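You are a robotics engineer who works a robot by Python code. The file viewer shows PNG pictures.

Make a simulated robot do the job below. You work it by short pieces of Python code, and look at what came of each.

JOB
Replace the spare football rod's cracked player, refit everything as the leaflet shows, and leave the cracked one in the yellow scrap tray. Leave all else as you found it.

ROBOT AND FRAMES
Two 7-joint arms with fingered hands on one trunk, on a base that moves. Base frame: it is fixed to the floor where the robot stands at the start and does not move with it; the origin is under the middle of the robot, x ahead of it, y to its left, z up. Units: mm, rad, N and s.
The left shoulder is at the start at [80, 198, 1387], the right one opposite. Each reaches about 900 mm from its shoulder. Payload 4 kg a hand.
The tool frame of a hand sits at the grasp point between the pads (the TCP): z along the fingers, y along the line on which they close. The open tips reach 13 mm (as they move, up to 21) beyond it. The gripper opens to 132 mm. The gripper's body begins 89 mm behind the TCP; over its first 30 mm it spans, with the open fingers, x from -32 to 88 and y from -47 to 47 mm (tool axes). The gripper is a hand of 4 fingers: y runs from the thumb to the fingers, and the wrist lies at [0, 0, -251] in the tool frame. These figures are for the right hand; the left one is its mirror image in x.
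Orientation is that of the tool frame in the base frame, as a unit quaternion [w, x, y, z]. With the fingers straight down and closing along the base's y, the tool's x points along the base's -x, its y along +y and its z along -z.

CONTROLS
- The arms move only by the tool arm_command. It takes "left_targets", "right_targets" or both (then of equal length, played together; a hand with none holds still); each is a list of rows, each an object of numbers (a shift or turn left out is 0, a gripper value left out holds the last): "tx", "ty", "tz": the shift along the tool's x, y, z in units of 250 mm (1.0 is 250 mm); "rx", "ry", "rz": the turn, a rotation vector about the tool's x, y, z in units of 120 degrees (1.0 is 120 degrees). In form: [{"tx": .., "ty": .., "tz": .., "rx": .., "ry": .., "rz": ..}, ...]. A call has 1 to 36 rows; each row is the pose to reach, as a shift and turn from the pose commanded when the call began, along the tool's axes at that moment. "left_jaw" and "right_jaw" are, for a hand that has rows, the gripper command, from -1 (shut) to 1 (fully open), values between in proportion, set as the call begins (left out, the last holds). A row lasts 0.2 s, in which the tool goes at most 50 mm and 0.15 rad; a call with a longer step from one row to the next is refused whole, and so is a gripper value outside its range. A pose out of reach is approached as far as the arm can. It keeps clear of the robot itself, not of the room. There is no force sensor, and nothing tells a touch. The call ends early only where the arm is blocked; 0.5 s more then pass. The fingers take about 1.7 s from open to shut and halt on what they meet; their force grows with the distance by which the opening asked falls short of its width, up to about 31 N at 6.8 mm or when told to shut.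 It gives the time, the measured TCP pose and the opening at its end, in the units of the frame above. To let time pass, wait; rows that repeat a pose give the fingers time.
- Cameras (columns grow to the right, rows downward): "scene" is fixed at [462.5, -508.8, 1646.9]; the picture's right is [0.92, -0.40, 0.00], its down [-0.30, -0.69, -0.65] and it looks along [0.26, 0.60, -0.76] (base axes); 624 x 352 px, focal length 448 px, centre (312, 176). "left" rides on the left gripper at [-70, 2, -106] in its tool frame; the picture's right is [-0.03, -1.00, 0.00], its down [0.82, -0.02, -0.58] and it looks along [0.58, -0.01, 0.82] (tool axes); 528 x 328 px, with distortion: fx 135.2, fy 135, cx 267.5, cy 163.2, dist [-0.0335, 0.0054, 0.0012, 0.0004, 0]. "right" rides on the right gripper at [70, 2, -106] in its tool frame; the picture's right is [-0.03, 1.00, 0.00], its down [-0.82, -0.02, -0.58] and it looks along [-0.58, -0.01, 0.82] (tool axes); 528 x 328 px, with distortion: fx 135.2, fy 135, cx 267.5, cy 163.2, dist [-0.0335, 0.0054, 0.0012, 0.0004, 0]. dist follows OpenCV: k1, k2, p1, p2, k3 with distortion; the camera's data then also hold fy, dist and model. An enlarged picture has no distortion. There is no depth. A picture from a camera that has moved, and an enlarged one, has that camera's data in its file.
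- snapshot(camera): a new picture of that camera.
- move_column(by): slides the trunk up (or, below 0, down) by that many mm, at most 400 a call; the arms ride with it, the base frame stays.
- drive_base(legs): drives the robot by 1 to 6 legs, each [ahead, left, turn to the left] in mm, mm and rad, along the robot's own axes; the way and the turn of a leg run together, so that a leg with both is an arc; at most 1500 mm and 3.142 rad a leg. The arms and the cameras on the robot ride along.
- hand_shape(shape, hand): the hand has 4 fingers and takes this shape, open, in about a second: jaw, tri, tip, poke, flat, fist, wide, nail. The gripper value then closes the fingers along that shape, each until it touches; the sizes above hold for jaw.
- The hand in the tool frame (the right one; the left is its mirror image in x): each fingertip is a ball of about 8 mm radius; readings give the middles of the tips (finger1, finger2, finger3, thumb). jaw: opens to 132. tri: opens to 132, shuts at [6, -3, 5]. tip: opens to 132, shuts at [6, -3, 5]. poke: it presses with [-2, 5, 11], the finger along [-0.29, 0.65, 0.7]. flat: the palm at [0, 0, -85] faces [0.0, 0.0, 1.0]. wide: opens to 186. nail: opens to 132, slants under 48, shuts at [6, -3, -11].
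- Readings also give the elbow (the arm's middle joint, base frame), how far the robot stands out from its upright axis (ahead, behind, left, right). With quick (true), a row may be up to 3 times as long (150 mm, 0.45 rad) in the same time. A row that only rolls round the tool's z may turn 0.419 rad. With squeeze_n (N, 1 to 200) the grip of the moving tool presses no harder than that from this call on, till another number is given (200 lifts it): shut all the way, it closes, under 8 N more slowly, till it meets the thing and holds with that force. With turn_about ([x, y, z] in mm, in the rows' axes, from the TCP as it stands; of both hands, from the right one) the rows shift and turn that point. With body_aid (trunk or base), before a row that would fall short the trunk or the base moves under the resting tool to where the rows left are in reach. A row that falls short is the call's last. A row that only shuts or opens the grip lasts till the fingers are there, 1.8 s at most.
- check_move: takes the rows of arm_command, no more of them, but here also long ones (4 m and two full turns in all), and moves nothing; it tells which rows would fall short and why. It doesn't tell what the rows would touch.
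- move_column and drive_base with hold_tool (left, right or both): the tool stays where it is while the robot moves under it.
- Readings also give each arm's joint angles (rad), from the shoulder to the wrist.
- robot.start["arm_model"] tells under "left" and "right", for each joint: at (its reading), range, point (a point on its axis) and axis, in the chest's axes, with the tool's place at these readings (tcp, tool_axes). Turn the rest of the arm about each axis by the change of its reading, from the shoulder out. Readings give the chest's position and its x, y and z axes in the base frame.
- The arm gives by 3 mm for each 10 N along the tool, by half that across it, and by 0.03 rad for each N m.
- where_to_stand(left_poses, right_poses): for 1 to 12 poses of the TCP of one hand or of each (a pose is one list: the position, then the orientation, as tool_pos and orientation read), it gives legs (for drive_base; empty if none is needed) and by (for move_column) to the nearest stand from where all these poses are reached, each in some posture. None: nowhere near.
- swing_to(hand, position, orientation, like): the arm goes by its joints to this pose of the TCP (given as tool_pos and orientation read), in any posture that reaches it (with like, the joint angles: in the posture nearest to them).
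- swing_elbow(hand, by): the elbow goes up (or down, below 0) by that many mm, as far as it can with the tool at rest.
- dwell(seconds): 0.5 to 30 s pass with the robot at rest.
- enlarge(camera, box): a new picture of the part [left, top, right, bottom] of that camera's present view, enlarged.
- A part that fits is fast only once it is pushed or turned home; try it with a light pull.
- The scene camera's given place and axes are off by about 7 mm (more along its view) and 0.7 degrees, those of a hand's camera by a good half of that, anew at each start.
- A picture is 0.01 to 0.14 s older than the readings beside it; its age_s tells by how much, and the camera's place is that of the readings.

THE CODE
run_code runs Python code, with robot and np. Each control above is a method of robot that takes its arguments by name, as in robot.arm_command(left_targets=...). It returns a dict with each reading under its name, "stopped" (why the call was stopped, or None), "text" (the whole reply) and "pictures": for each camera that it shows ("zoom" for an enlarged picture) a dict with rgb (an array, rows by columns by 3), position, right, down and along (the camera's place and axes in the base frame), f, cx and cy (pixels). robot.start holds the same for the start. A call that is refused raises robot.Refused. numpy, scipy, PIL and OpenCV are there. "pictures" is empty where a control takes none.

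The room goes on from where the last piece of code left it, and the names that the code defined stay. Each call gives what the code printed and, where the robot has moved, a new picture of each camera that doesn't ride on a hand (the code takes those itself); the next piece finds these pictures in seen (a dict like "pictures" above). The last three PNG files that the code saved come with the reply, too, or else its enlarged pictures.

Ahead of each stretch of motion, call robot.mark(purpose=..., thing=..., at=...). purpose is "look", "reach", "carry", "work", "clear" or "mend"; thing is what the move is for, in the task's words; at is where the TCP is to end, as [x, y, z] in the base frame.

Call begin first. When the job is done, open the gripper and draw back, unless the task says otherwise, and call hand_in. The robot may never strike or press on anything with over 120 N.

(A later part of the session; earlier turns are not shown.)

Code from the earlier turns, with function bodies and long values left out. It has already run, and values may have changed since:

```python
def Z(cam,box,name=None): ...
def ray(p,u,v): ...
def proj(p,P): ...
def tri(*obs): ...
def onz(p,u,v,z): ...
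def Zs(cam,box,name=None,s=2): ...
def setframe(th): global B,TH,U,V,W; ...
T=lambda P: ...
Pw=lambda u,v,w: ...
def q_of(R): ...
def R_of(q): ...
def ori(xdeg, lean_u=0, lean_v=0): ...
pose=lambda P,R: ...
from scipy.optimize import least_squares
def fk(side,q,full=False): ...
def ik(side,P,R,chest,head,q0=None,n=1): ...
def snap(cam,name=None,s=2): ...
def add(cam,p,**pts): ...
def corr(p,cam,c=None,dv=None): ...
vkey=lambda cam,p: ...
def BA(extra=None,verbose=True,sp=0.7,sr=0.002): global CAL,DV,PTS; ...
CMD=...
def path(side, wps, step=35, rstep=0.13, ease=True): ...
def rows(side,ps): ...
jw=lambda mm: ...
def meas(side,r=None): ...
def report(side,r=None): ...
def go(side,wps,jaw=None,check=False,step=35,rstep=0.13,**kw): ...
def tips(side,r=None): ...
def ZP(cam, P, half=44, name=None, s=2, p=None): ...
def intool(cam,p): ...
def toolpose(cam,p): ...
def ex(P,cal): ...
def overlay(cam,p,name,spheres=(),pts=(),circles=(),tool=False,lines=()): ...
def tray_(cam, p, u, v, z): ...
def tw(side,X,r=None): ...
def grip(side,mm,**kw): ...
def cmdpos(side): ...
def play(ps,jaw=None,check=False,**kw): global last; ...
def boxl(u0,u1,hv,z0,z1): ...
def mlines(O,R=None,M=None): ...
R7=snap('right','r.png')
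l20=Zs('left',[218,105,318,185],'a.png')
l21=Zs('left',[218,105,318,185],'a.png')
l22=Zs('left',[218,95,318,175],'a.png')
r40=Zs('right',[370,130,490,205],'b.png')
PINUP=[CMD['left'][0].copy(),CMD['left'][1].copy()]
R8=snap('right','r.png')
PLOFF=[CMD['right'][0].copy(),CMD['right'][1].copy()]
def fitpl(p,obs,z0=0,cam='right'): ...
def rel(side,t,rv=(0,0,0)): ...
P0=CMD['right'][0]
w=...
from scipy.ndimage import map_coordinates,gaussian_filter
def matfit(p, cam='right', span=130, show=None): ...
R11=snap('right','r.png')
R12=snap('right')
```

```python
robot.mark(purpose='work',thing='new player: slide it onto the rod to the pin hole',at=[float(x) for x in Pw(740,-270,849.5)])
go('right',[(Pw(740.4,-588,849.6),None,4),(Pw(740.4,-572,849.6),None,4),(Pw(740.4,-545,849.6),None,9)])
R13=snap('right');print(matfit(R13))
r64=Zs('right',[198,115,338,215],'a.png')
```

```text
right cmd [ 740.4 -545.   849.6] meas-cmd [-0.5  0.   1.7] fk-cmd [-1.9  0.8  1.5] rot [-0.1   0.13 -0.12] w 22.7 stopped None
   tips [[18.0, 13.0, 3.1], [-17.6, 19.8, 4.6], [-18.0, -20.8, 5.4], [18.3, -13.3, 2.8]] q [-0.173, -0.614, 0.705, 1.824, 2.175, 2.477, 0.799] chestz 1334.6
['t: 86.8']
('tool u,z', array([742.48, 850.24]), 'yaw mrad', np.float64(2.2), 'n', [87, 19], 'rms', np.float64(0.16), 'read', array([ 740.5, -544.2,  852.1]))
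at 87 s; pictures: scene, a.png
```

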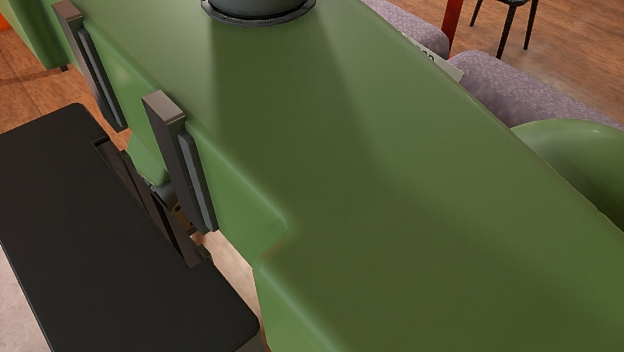

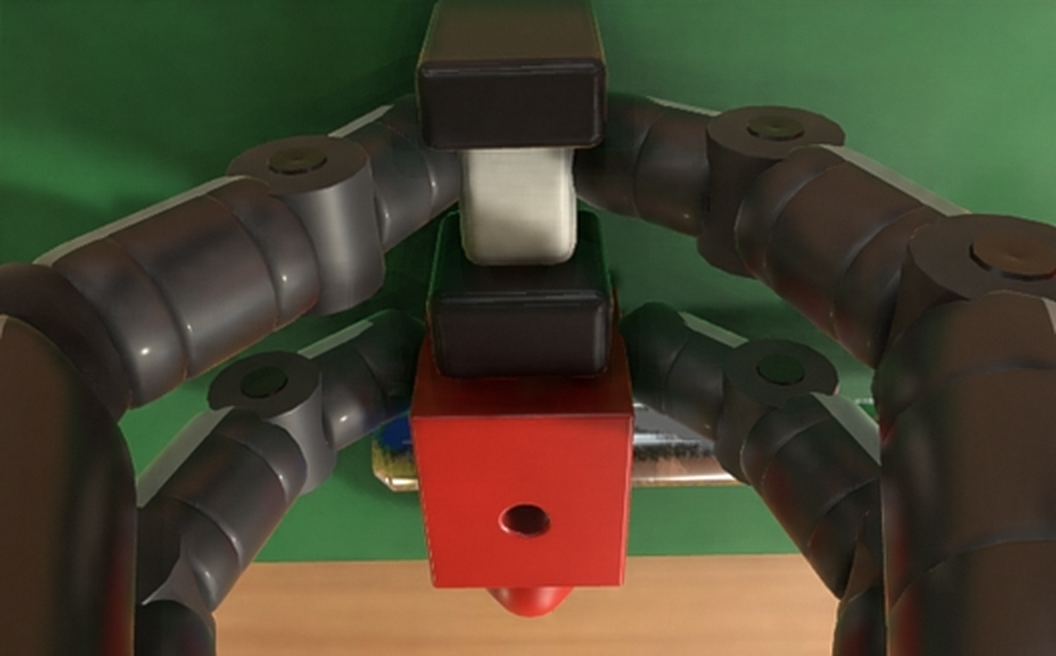

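```python
go('right',[(Pw(740.2,-300,849.4),None,27.5),(Pw(740.1,-280,849.3),None,20),(Pw(740.1,-272.5,849.3),None,7.5)])
R14=snap('right');print(matfit(R14))
r65=Zs('right',[198,115,338,215],'a.png');l31=Zs('left',[325,115,413,170],'b.png');l32=Zs('left',[190,110,278,165],'c.png')
```

```text
right cmd [ 740.1 -272.5  849.3] meas-cmd [-0.7  2.6  0.5] fk-cmd [-1.5  2.7  1.5] rot [0.02 0.11 0.12] w 22.2 stopped None
   tips [[18.0, 13.0, 3.1], [-17.6, 19.8, 4.6], [-18.0, -20.8, 5.4], [17.7, -14.4, 2.9]] q [-0.895, -0.003, 0.471, 1.445, 2.178, 2.471, 1.524] chestz 1335.6
['t: 89.7']
('tool u,z', array([742.28, 849.23]), 'yaw mrad', np.float64(4.2), 'n', [87, 20], 'rms', np.float64(0.14), 'read', array([ 740.2, -269.9,  850.2]))
at 90 s; pictures: scene, a.png, b.png, c.png
```

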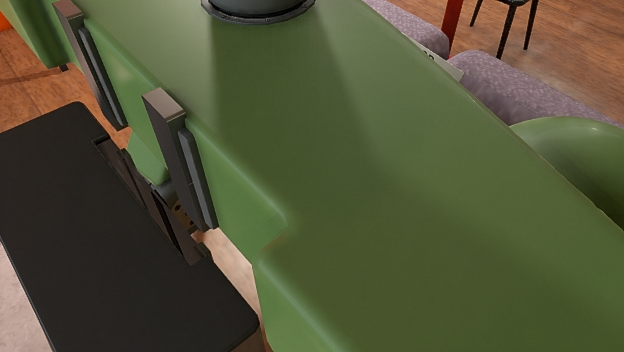

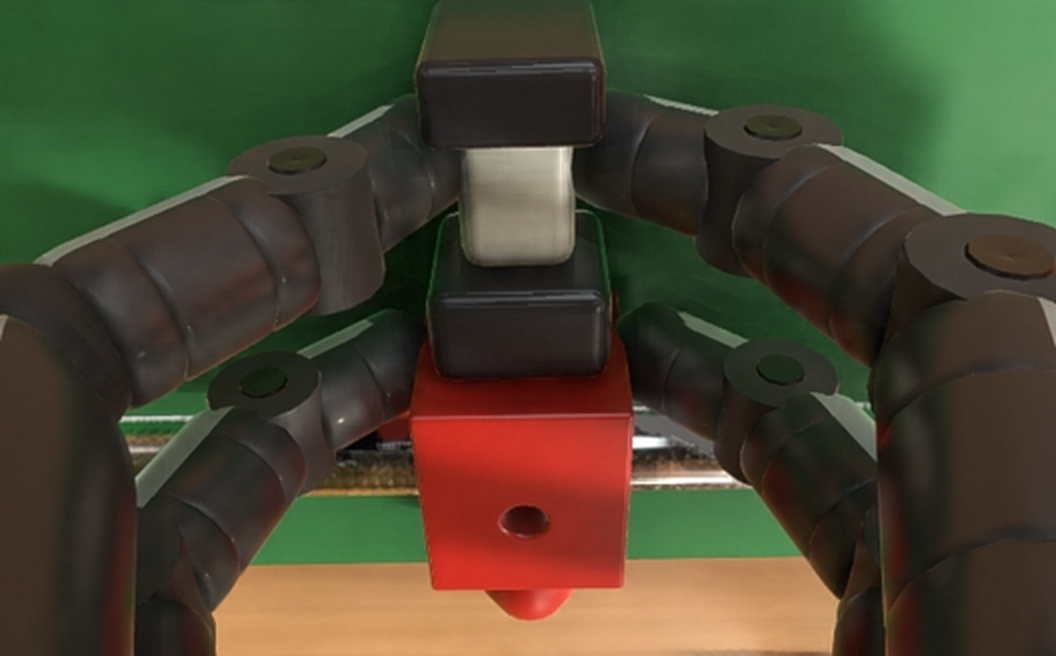

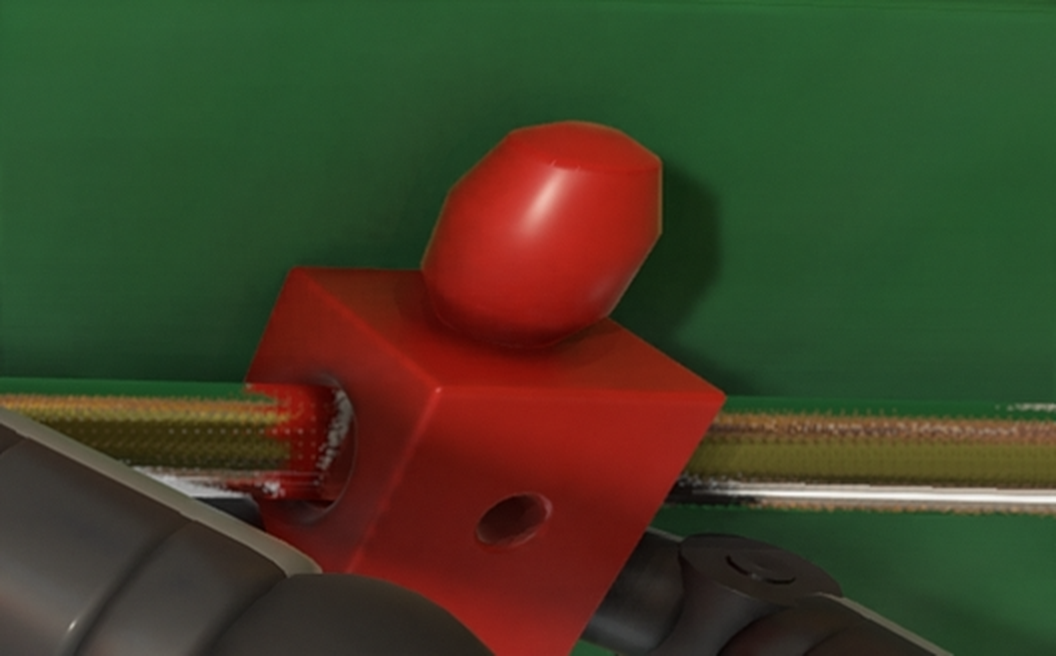

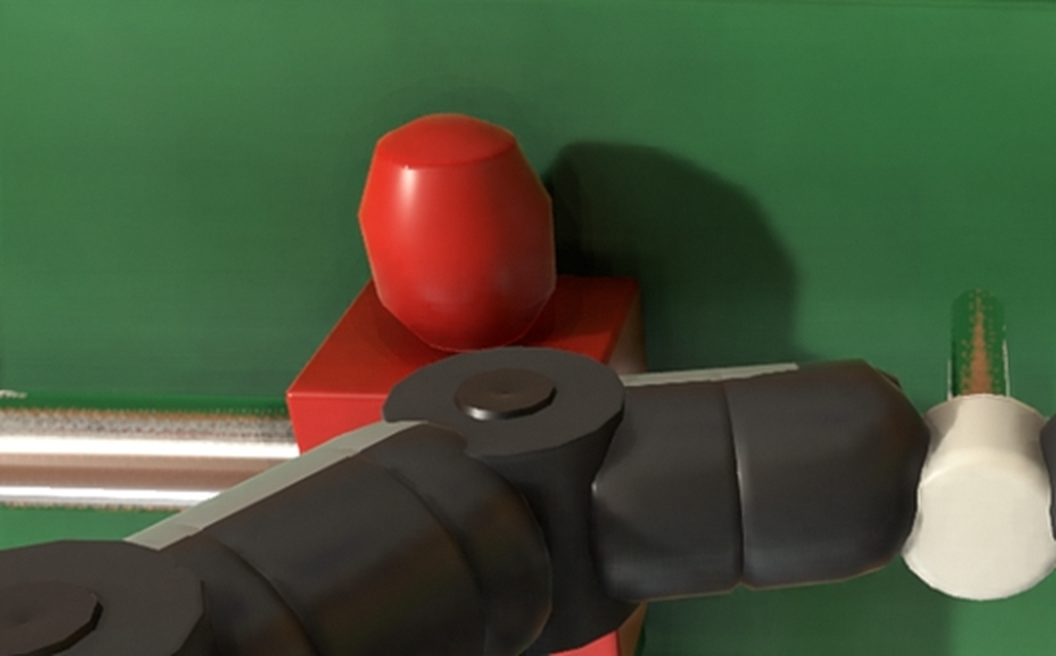

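```python
robot.mark(purpose='clear',thing='new player',at=[float(x) for x in Pw(740,-272,885)])
grip('right',46)
r66=Zs('right',[198,115,338,215],'a.png');l33=Zs('left',[325,115,413,170],'b.png');l34=Zs('left',[190,110,278,165],'c.png')
```

```text
right cmd [ 740.1 -272.5  849.3] meas-cmd [-1.1  1.7  0. ] fk-cmd [-2.6  2.2  1.2] rot [-0.1   0.13 -0.12] w 45.9 stopped None
   tips [[18.5, 30.6, 4.7], [-17.8, 31.1, 6.4], [-18.4, -31.5, 5.4], [18.1, -31.5, 5.5]] q [-0.894, -0.005, 0.469, 1.449, 2.182, 2.47, 1.525] chestz 1335.6
['t: 92.2']
at 92 s; pictures: scene, a.png, b.png, c.png
```

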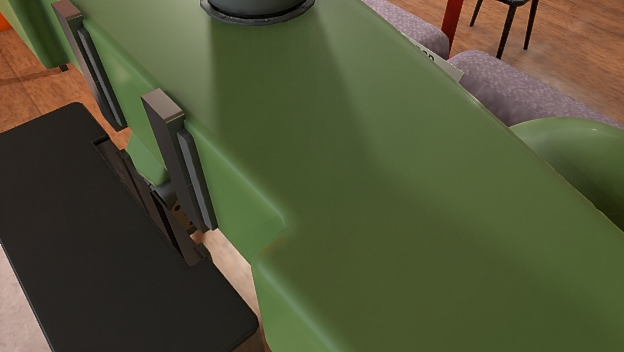

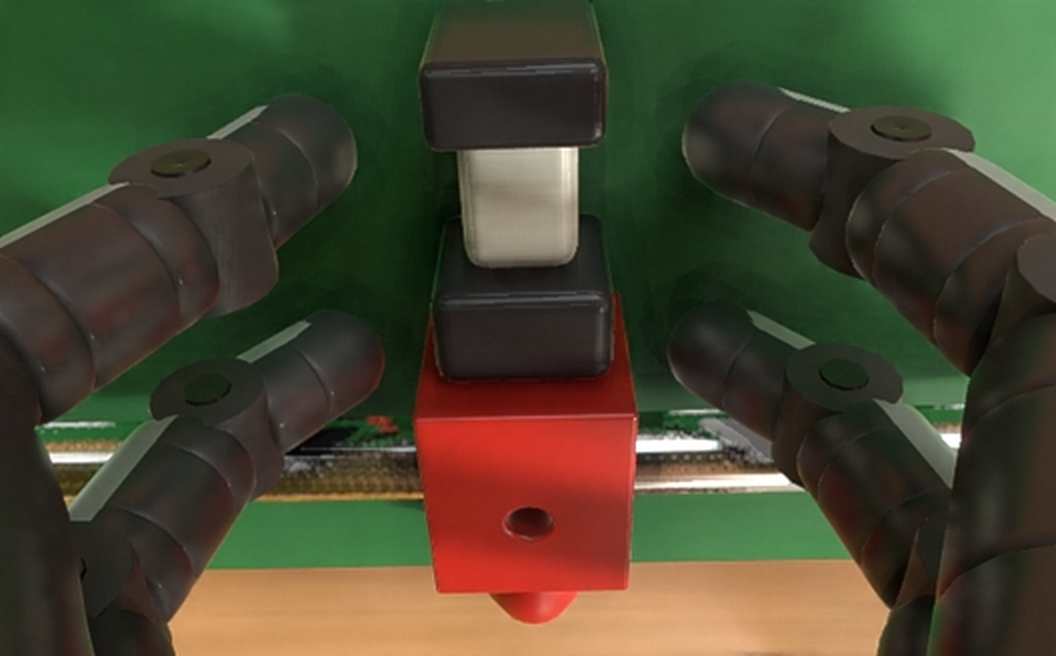

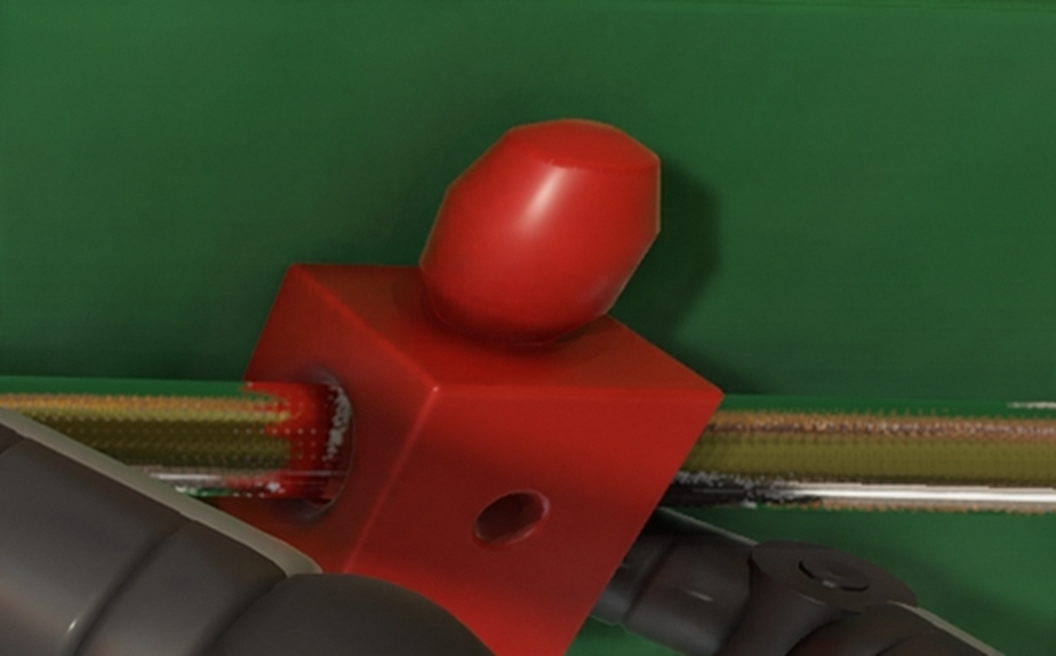

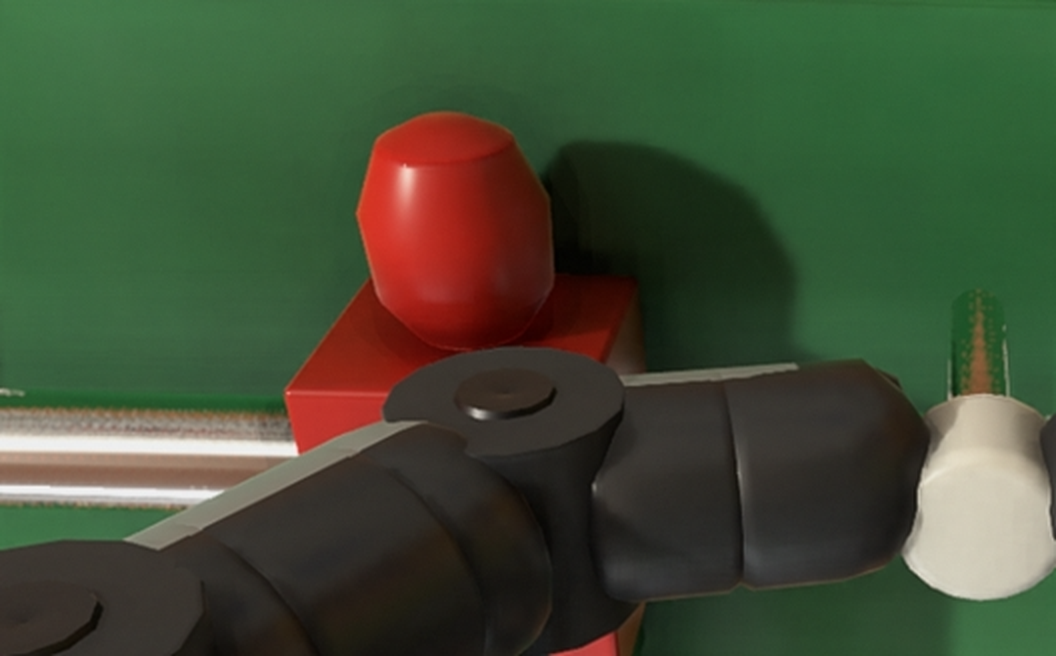

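```python
robot.mark(purpose='carry',thing='pin to the hole of the new player',at=[float(x) for x in PINUP[0]])
pr=path('right',[(Pw(740.1,-271.5,866),None,17),(Pw(740,-276,886),None,21),(Pw(738,-450,890),None,30)])
pl=[tuple(CMD['left'])]*3+path('left',[(Pw(762,-258,901),None,25),(Pw(758.3,-270.7,897),None,7)])
play({'right':pr,'left':pl})
l35=Zs('left',[238,110,298,160],'a.png');r67=Zs('right',[370,130,490,205],'b.png')
l36=Zs('left',[218,95,318,175],'c.png')
```

```text
right cmd [ 738. -450.  890.] meas-cmd [-1.2  0.1 -0.7] fk-cmd [-1.3  0.3  0.2] rot [-0.1   0.13 -0.12] w 45.9 stopped None
   tips [[18.5, 30.6, 4.7], [-17.8, 31.1, 6.4], [-18.4, -31.5, 5.4], [18.1, -31.5, 5.5]] q [-0.504, -0.532, 0.805, 1.759, 1.943, 2.758, 0.897] chestz 1334.7
left cmd [ 758.3 -270.7  897. ] meas-cmd [-2.   1.  -0.4] fk-cmd [-1.1  2.  -0.1] rot [ 0.45 -0.07 -0.35] w 2.6 stopped None
   tips [[-19.2, 11.4, -10.4], [18.3, 4.3, -12.1], [18.3, -4.9, -11.9], [-19.3, -11.6, -11.4]] q [-0.283, -0.754, 1.169, 1.52, 2.136, 2.515, -2.313] chestz 1334.7
['t: 95.4']
at 95 s; pictures: scene, a.png, b.png, c.png
```

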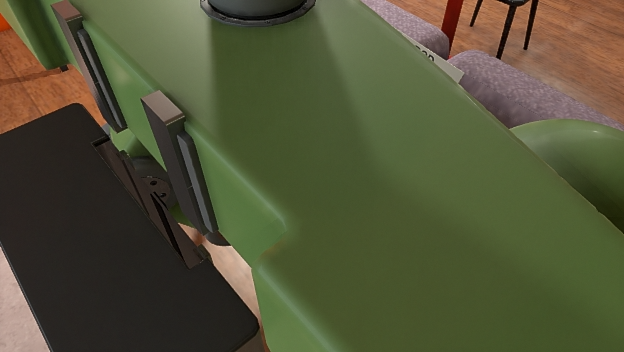

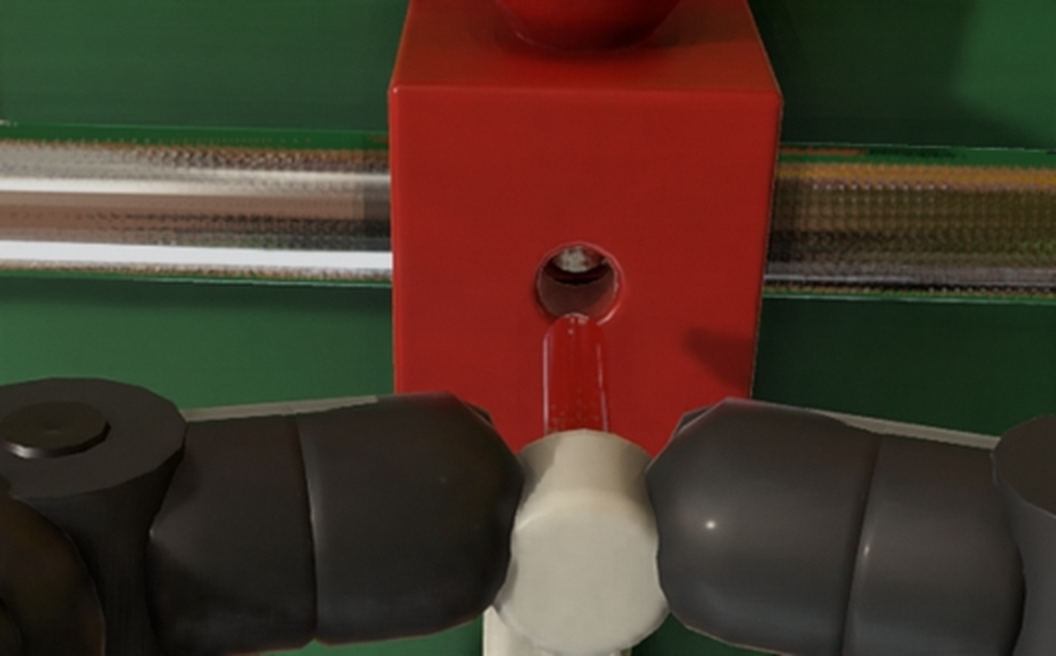

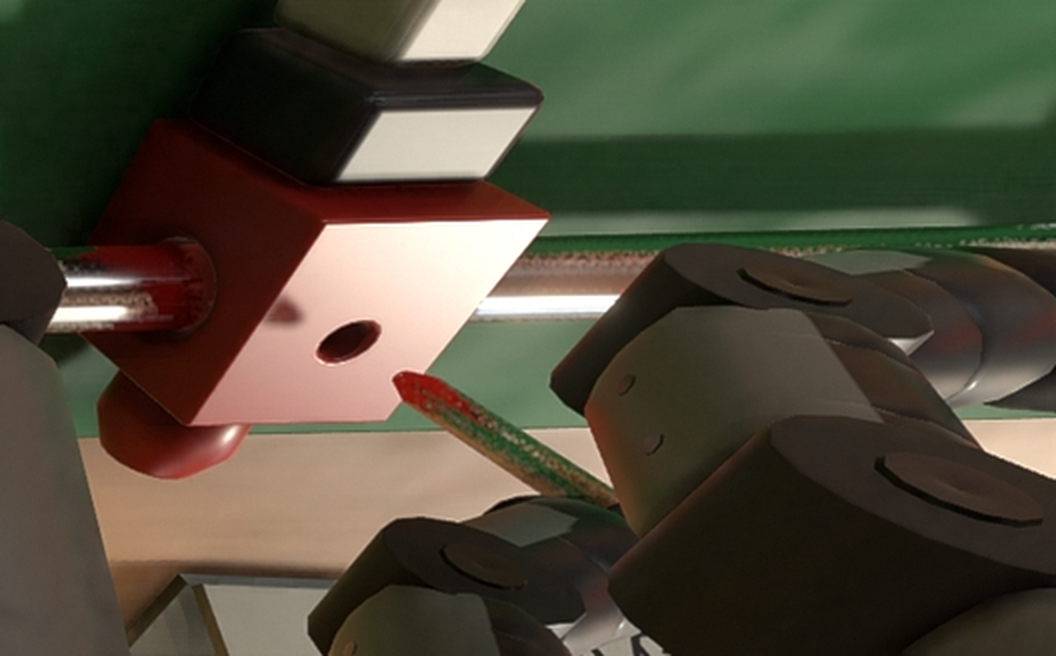

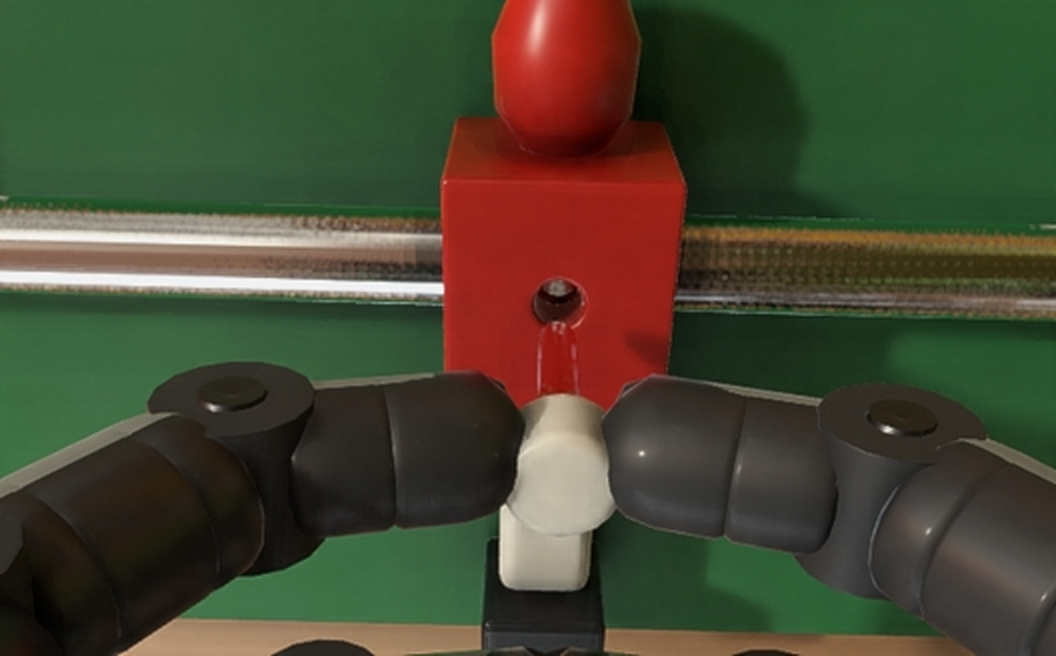

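```python
def reltri(pl_,pr_,a,b):
    cl,cr=corr(pl_,'left'),corr(pr_,'right')
    A,e1=tri((cl,)+a[0],(cr,)+a[1]);Bq,e2=tri((cl,)+b[0],(cr,)+b[1]);return T(A),T(Bq-A),e1,e2
print('now',reltri(l35,r67,((580,285),(349,341)),((577,327),(401,381))))
print('when pulled',reltri(l22,r40,((550,290),(331,331)),((550,335),(402,373))))
# shaft direction from both views
def linedir(obs):
    ns=[]
    for q,a,b in obs:
        n=np.cross(ray(q,*a)[1],ray(q,*b)[1]);ns.append(n/np.linalg.norm(n))
    d=np.cross(*ns);d=B.T@d/d[2];return np.degrees(d[:2]).round(1)
print('tilt now',linedir([(corr(l35,'left'),(576,345),(583,575)),(corr(r67,'right'),(425,394),(590,496))]))
print('tilt then',linedir([(corr(l22,'left'),(551,345),(560,487)),(corr(r40,'right'),(425,386),(585,490))]))
```

```text
now (array([ 775. , -270.9,  864.3]), array([0.2, 0.1, 9. ]), [0.5, 0.5], [0.2, 0.2])
when pulled (array([ 776.3, -270.8,  865.3]), array([-1.3, -0.1, 11.6]), [0.1, 0.1], [0.3, 0.3])
tilt now [-3.   0.2]
tilt then [-2. -1.]
at 95 s; pictures: none, as the robot has not moved
```

```python
robot.mark(purpose='work',thing='pin: insert it through player and rod',at=[float(x) for x in Pw(759,-270.7,861)])
go('left',[(Pw(758.3,-270.5,883),None,3.5)])
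l37=Zs('left',[238,110,298,160],'a.png');r68=Zs('right',[370,130,490,205],'b.png')
```

```text
left cmd [ 758.3 -270.5  883. ] meas-cmd [-1.1  0.9  0.1] fk-cmd [-0.1  1.8  0.5] rot [ 0.34 -0.05 -0.35] w 2.6 stopped None
   tips [[-19.2, 11.4, -10.4], [18.3, 4.3, -12.1], [18.3, -4.9, -11.9], [-19.3, -11.6, -11.4]] q [-0.281, -0.726, 1.11, 1.527, 2.176, 2.464, -2.274] chestz 1334.7
['t: 96.9']
at 97 s; pictures: scene, a.png, b.png
```

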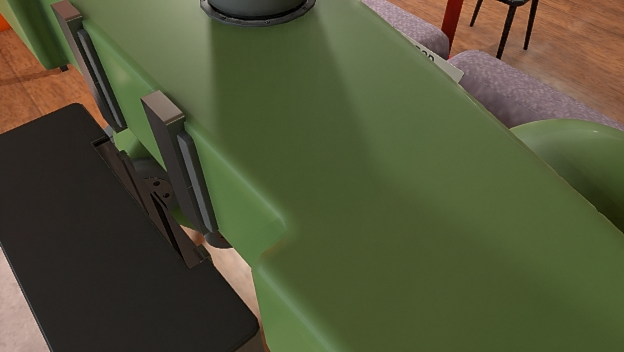

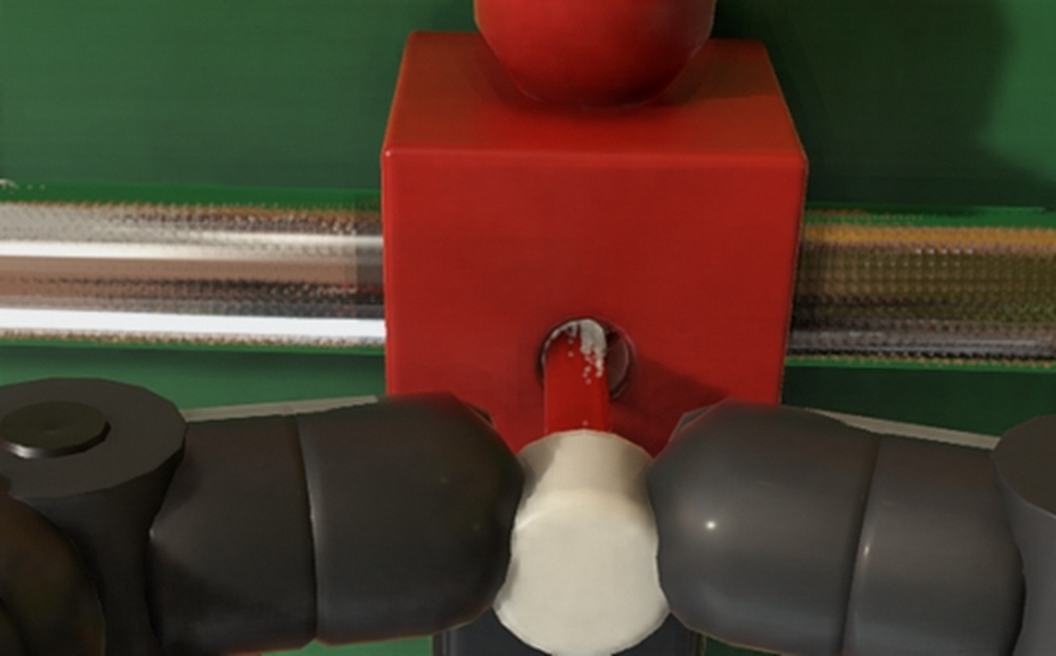

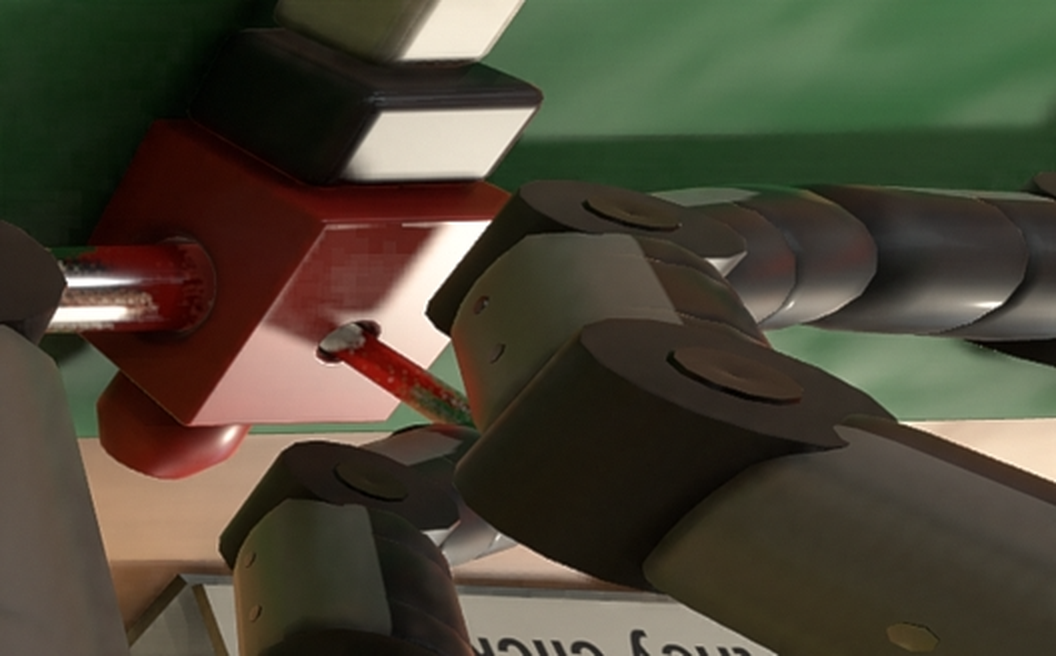

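```python
go('left',[(Pw(758.5,-271.5,881),None,3),(Pw(758.7,-271.6,870),None,2.8)])
l38=Zs('left',[218,105,318,185],'a.png');r69=Zs('right',[370,130,490,205],'b.png')
```

```text
left cmd [ 758.7 -271.6  870. ] meas-cmd [-0.3  0.6  2.6] fk-cmd [-1.2  1.3  1.8] rot [ 0.47  0.05 -0.35] w 2.6 stopped None
   tips [[-18.3, 11.1, -11.2], [18.3, 4.3, -12.1], [18.3, -4.9, -11.9], [-19.3, -11.6, -11.4]] q [-0.288, -0.707, 1.061, 1.534, 2.21, 2.417, -2.236] chestz 1334.7
['t: 98.4']
at 98 s; pictures: scene, a.png, b.png
```

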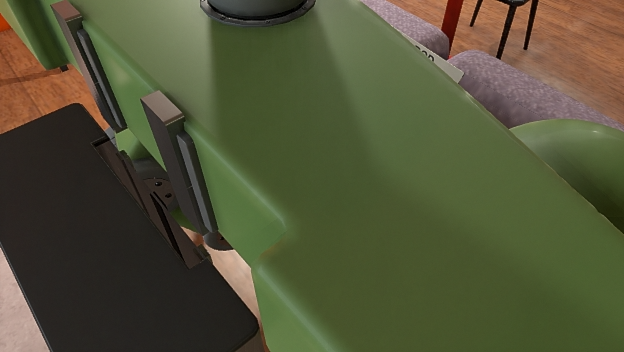

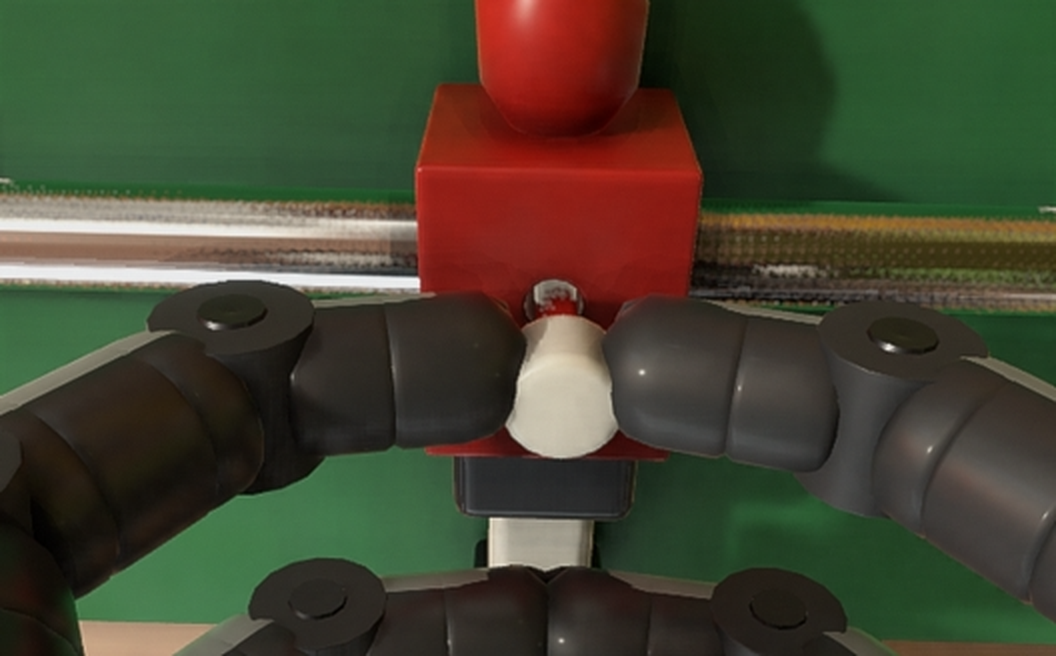

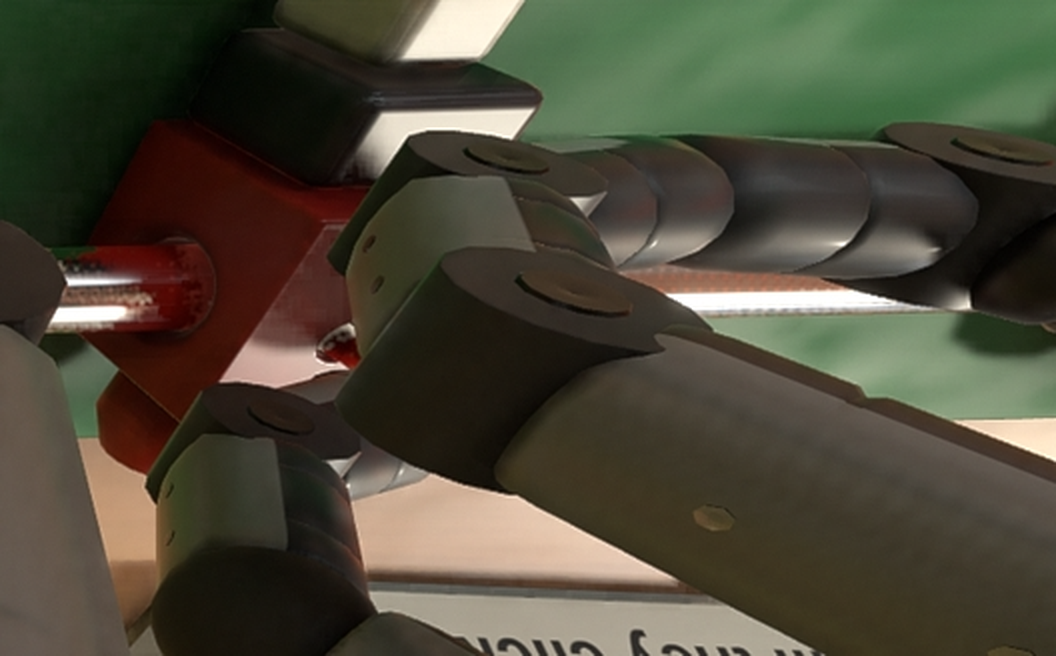

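```python
for n,p,hd,ho,zt in (('pull l20',l20,(553,412),(551,292),11.9),('pull l21',l21,(560,400),(553,273),15.3),('now',l38,(561,404),(554,305),7.6)):
    print(n,'hole',tray_('left',p,*ho,zt),'head',[tray_('left',p,*hd,z) for z in(-16,-17,-18)])
l39=Zs('left',[248,128,292,158],'a.png')
print(T(toolpose('left',l39)[0]))
```

```text
pull l20 hole [-16.2   0.2  11.9] head [array([-16. ,   0.5, -16. ]), array([-16.6,   0.6, -17. ]), array([-17.2,   0.6, -18. ])]
pull l21 hole [-17.2  -0.1  15.3] head [array([-17.4,  -0.1, -16. ]), array([-18.,  -0., -17.]), array([-18.6,   0. , -18. ])]
now hole [-16.5  -0.1   7.6] head [array([-17. ,  -0.2, -16. ]), array([-17.6,  -0.2, -17. ]), array([-18.2,  -0.1, -18. ])]
[ 758.8 -271.3  871. ]
at 98 s; pictures: a.png
```

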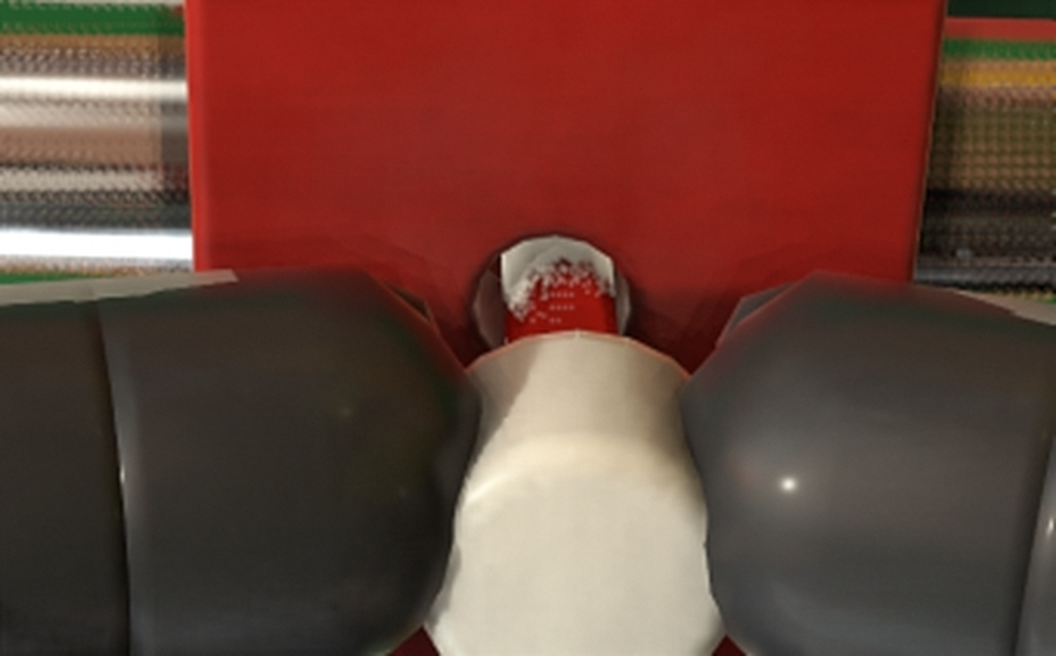

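```python
go('left',[(Pw(758.5,-271.5,862.5),None,2.5)])
l40=Zs('left',[218,105,318,185],'a.png');r70=Zs('right',[370,130,490,205],'b.png')
print(T(toolpose('left',l40)[0]))
```

```text
left cmd [ 758.5 -271.5  862.5] meas-cmd [1.1 0.7 4.8] fk-cmd [-1.2  1.2  3.2] rot [ 0.24 -0.73 -0.12] w 3.7 stopped None
   tips [[-18.3, 11.0, -12.7], [18.3, 4.3, -12.1], [18.3, -4.9, -11.9], [-19.2, -10.5, -11.9]] q [-0.286, -0.696, 1.033, 1.543, 2.231, 2.388, -2.211] chestz 1333.6
['t: 99.7']
[ 757.5 -270.6  866.4]
at 100 s; pictures: scene, a.png, b.png
```

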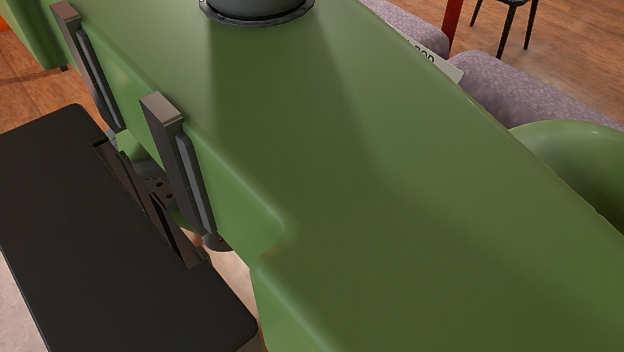

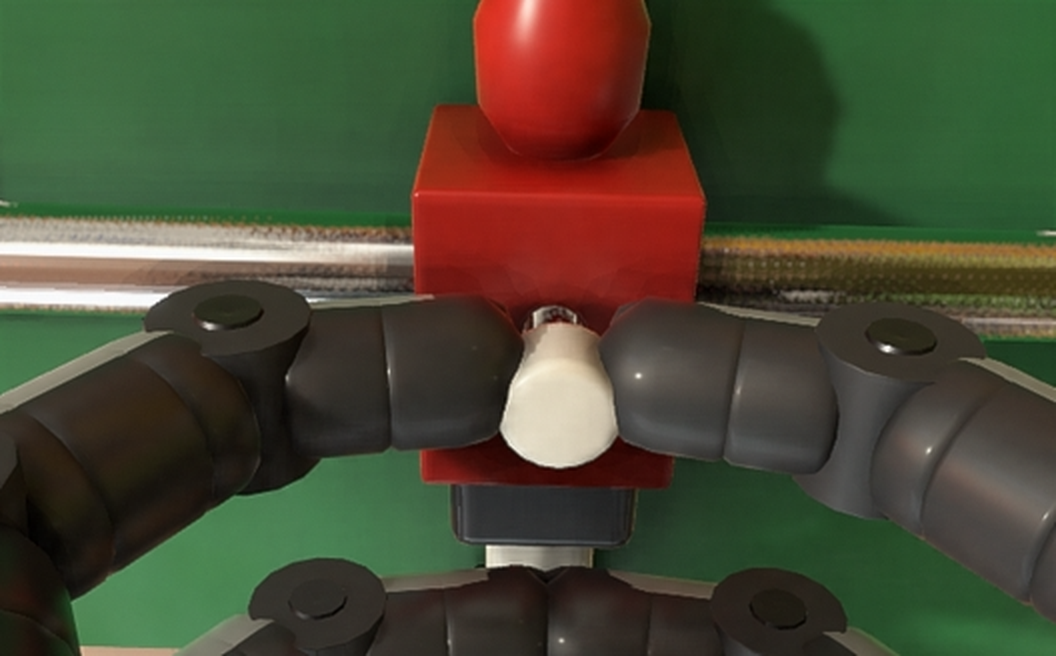

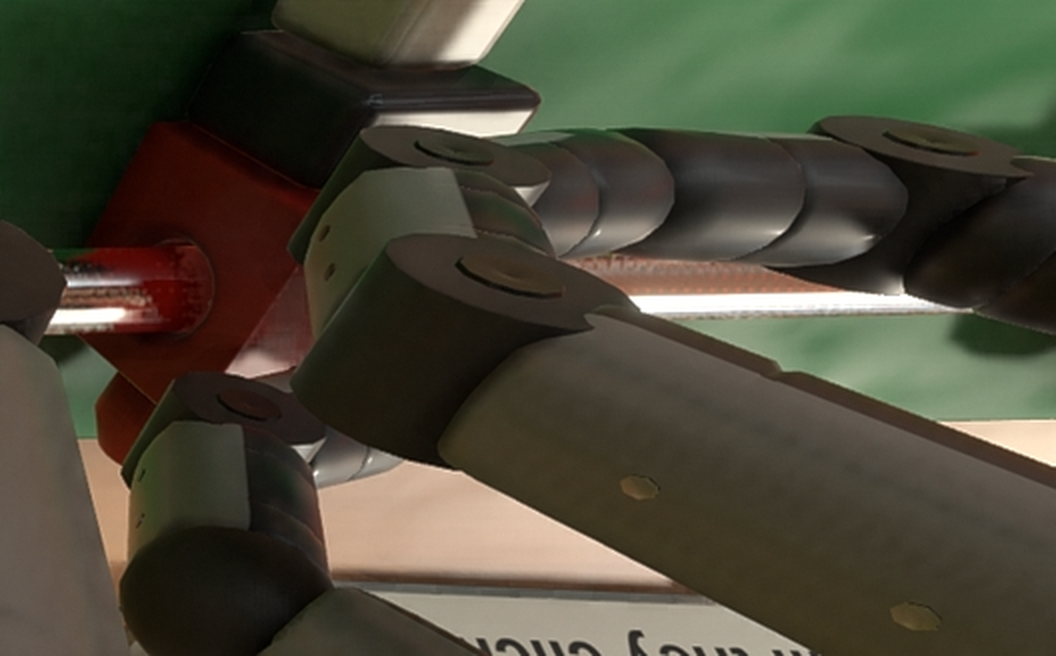

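```python
go('left',[(Pw(758.5,-271.4,866.5),None,4),(Pw(758.5,-271.4,866.6),None,4),(Pw(758.5,-271.4,866.7),None,4)],jaw=jw(24))
l41=Zs('left',[218,105,318,185],'a.png');r71=Zs('right',[370,130,490,205],'b.png')
print(T(toolpose('left',l41)[0]))
```

```text
left cmd [ 758.5 -271.4  866.7] meas-cmd [ 0.4  0.6 -0.4] fk-cmd [0.2 1.5 1.8] rot [ 0.44 -0.18 -0.35] w 23.4 stopped None
   tips [[-18.2, 21.0, -11.0], [17.7, 18.8, -10.4], [17.8, -19.3, -11.1], [-19.2, -20.0, -10.4]] q [-0.284, -0.698, 1.042, 1.538, 2.225, 2.398, -2.222] chestz 1335.2
['t: 101.0']
[ 757.8 -270.   866.2]
at 101 s; pictures: scene, a.png, b.png
```

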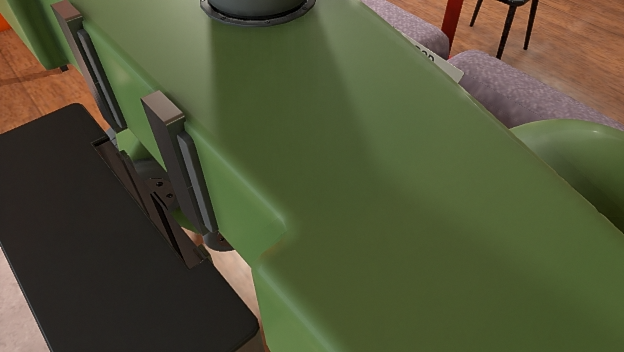

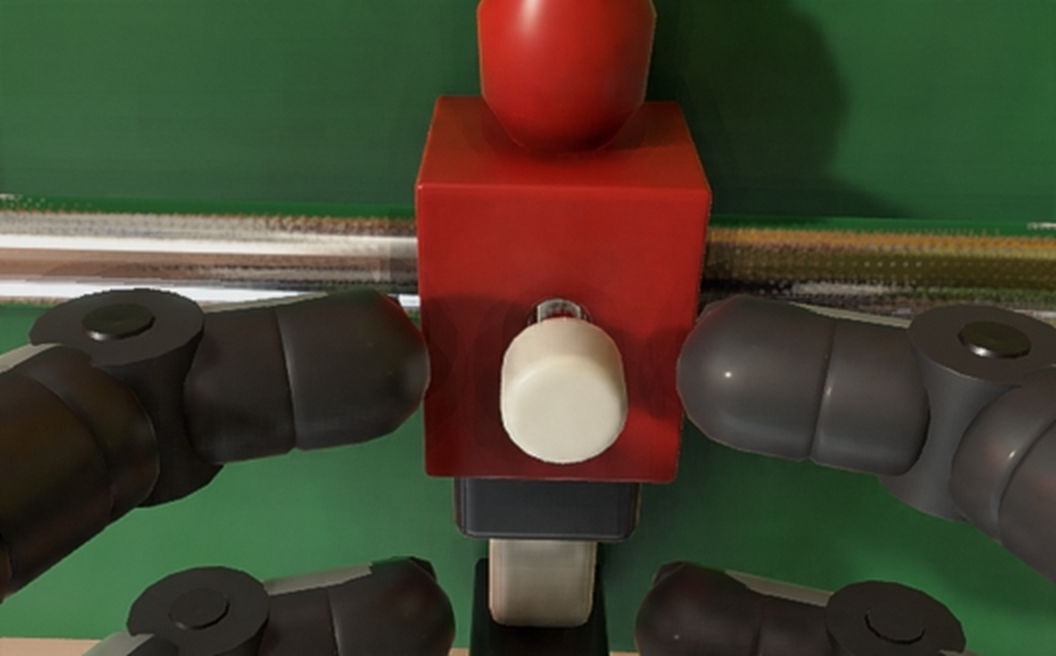

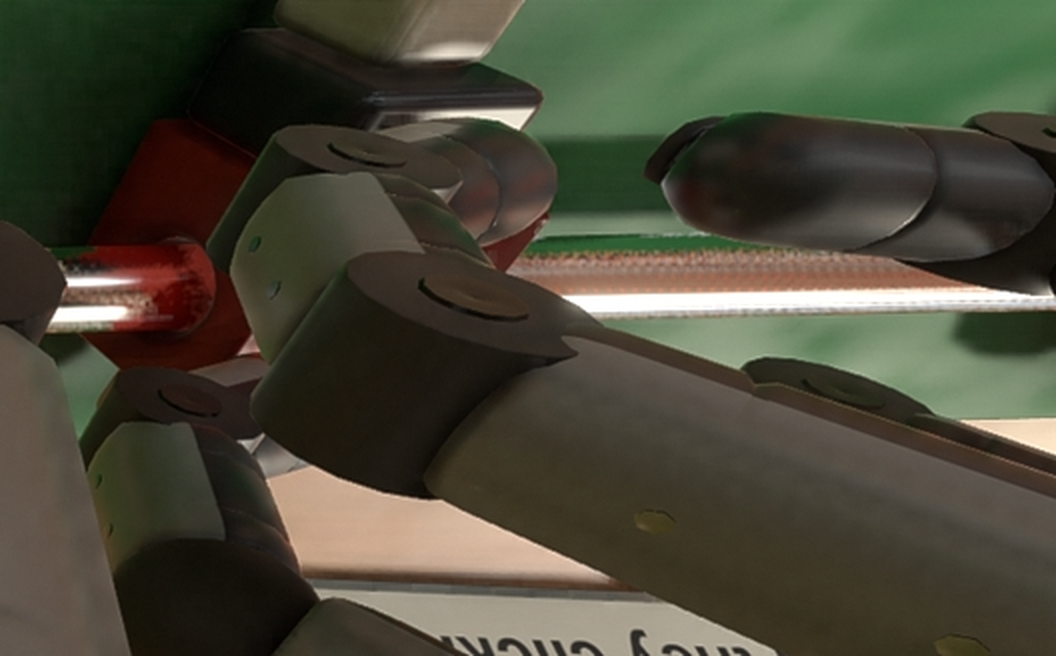

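```python
robot.mark(purpose='work',thing='pin: press it home till it clicks',at=[float(x) for x in Pw(757.5,-271.8,866)])
go('left',[(Pw(758,-271.6,888),None,11)])
grip('left',0,squeeze_n=14)
l42=Zs('left',[218,105,318,185],'a.png');r72=Zs('right',[370,130,490,205],'b.png')
print(T(toolpose('left',l42)[0]))
```

```text
left cmd [ 758.  -271.6  888. ] meas-cmd [-1.1  0.2  0.3] fk-cmd [-1.6  0.8  0.9] rot [ 0.42 -0.29 -0.35] w 24.0 stopped None
   tips [[-17.9, 19.8, -10.9], [17.5, 19.7, -10.5], [18.4, -19.8, -10.9], [-19.2, -20.0, -10.4]] q [-0.291, -0.738, 1.127, 1.532, 2.162, 2.48, -2.278] chestz 1335.2
['t: 101.9']
left cmd [ 758.  -271.6  888. ] meas-cmd [-0.4  0.1 -0.6] fk-cmd [-0.3  0.4  1.7] rot [ 0.44 -0.18 -0.35] w 0.1 stopped None
   tips [[-17.6, 3.8, -11.0], [17.8, 5.1, -11.6], [18.4, -4.9, -10.0], [-18.2, -7.2, -11.0]] q [-0.29, -0.735, 1.129, 1.529, 2.162, 2.482, -2.278] chestz 1335.3
['t: 103.6']
[ 757.6 -271.8  888.6]
at 104 s; pictures: scene, a.png, b.png
```

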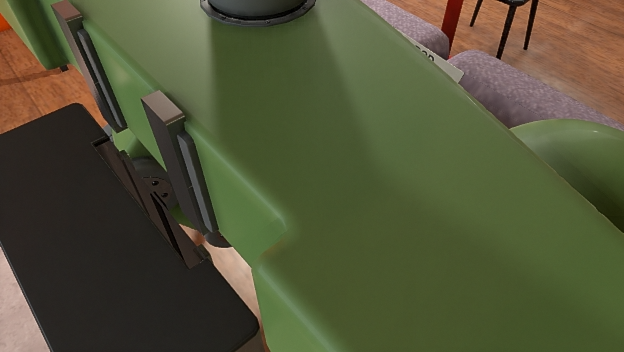

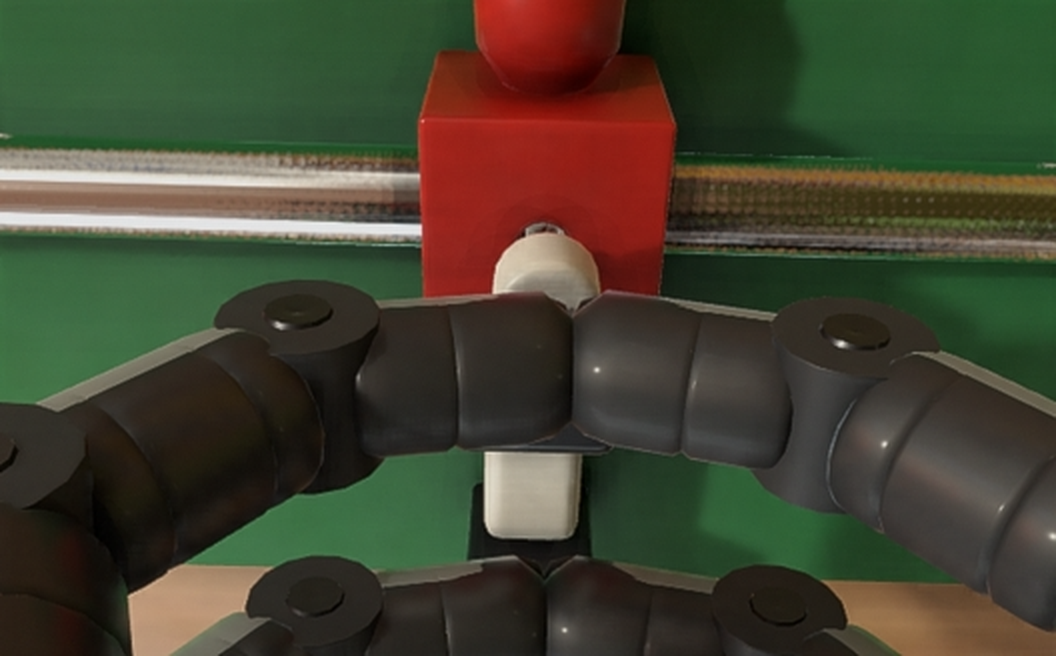

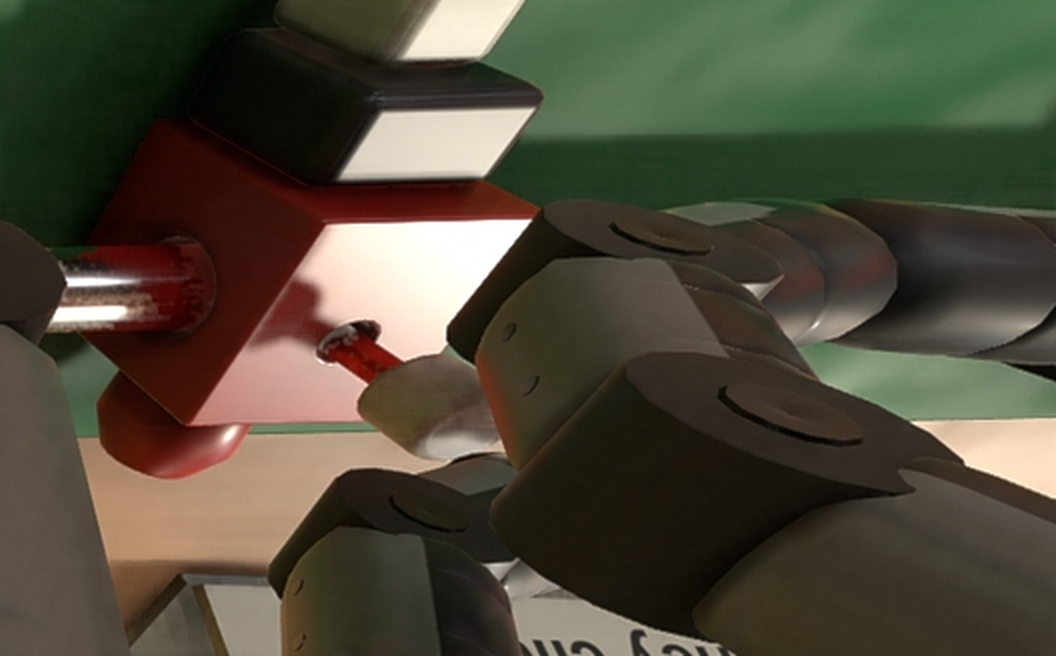

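```python
r73=Zs('right',[385,150,445,188])
q=corr(r72,'right');H=onz(q,349,341,864.5);print(T(H))
overlay('right',r73,'a.png',circles=[(H,W,3.4),(H+12.4*W,W,6.1),(H+21.7*W,W,6.1),(H+12.4*W,W,2.4)],lines=[[H,H+22*W]])
q=corr(l41,'left');H2=onz(q,561,325,864.5)
overlay('left',l41,'b.png',circles=[(H2,W,3.4),(H2+12.4*W,W,6.1),(H2+21.7*W,W,6.1)],lines=[[H2,H2+22*W]])
```

```text
[ 774.7 -270.7  864.5]
at 104 s; pictures: a.png, b.png
```

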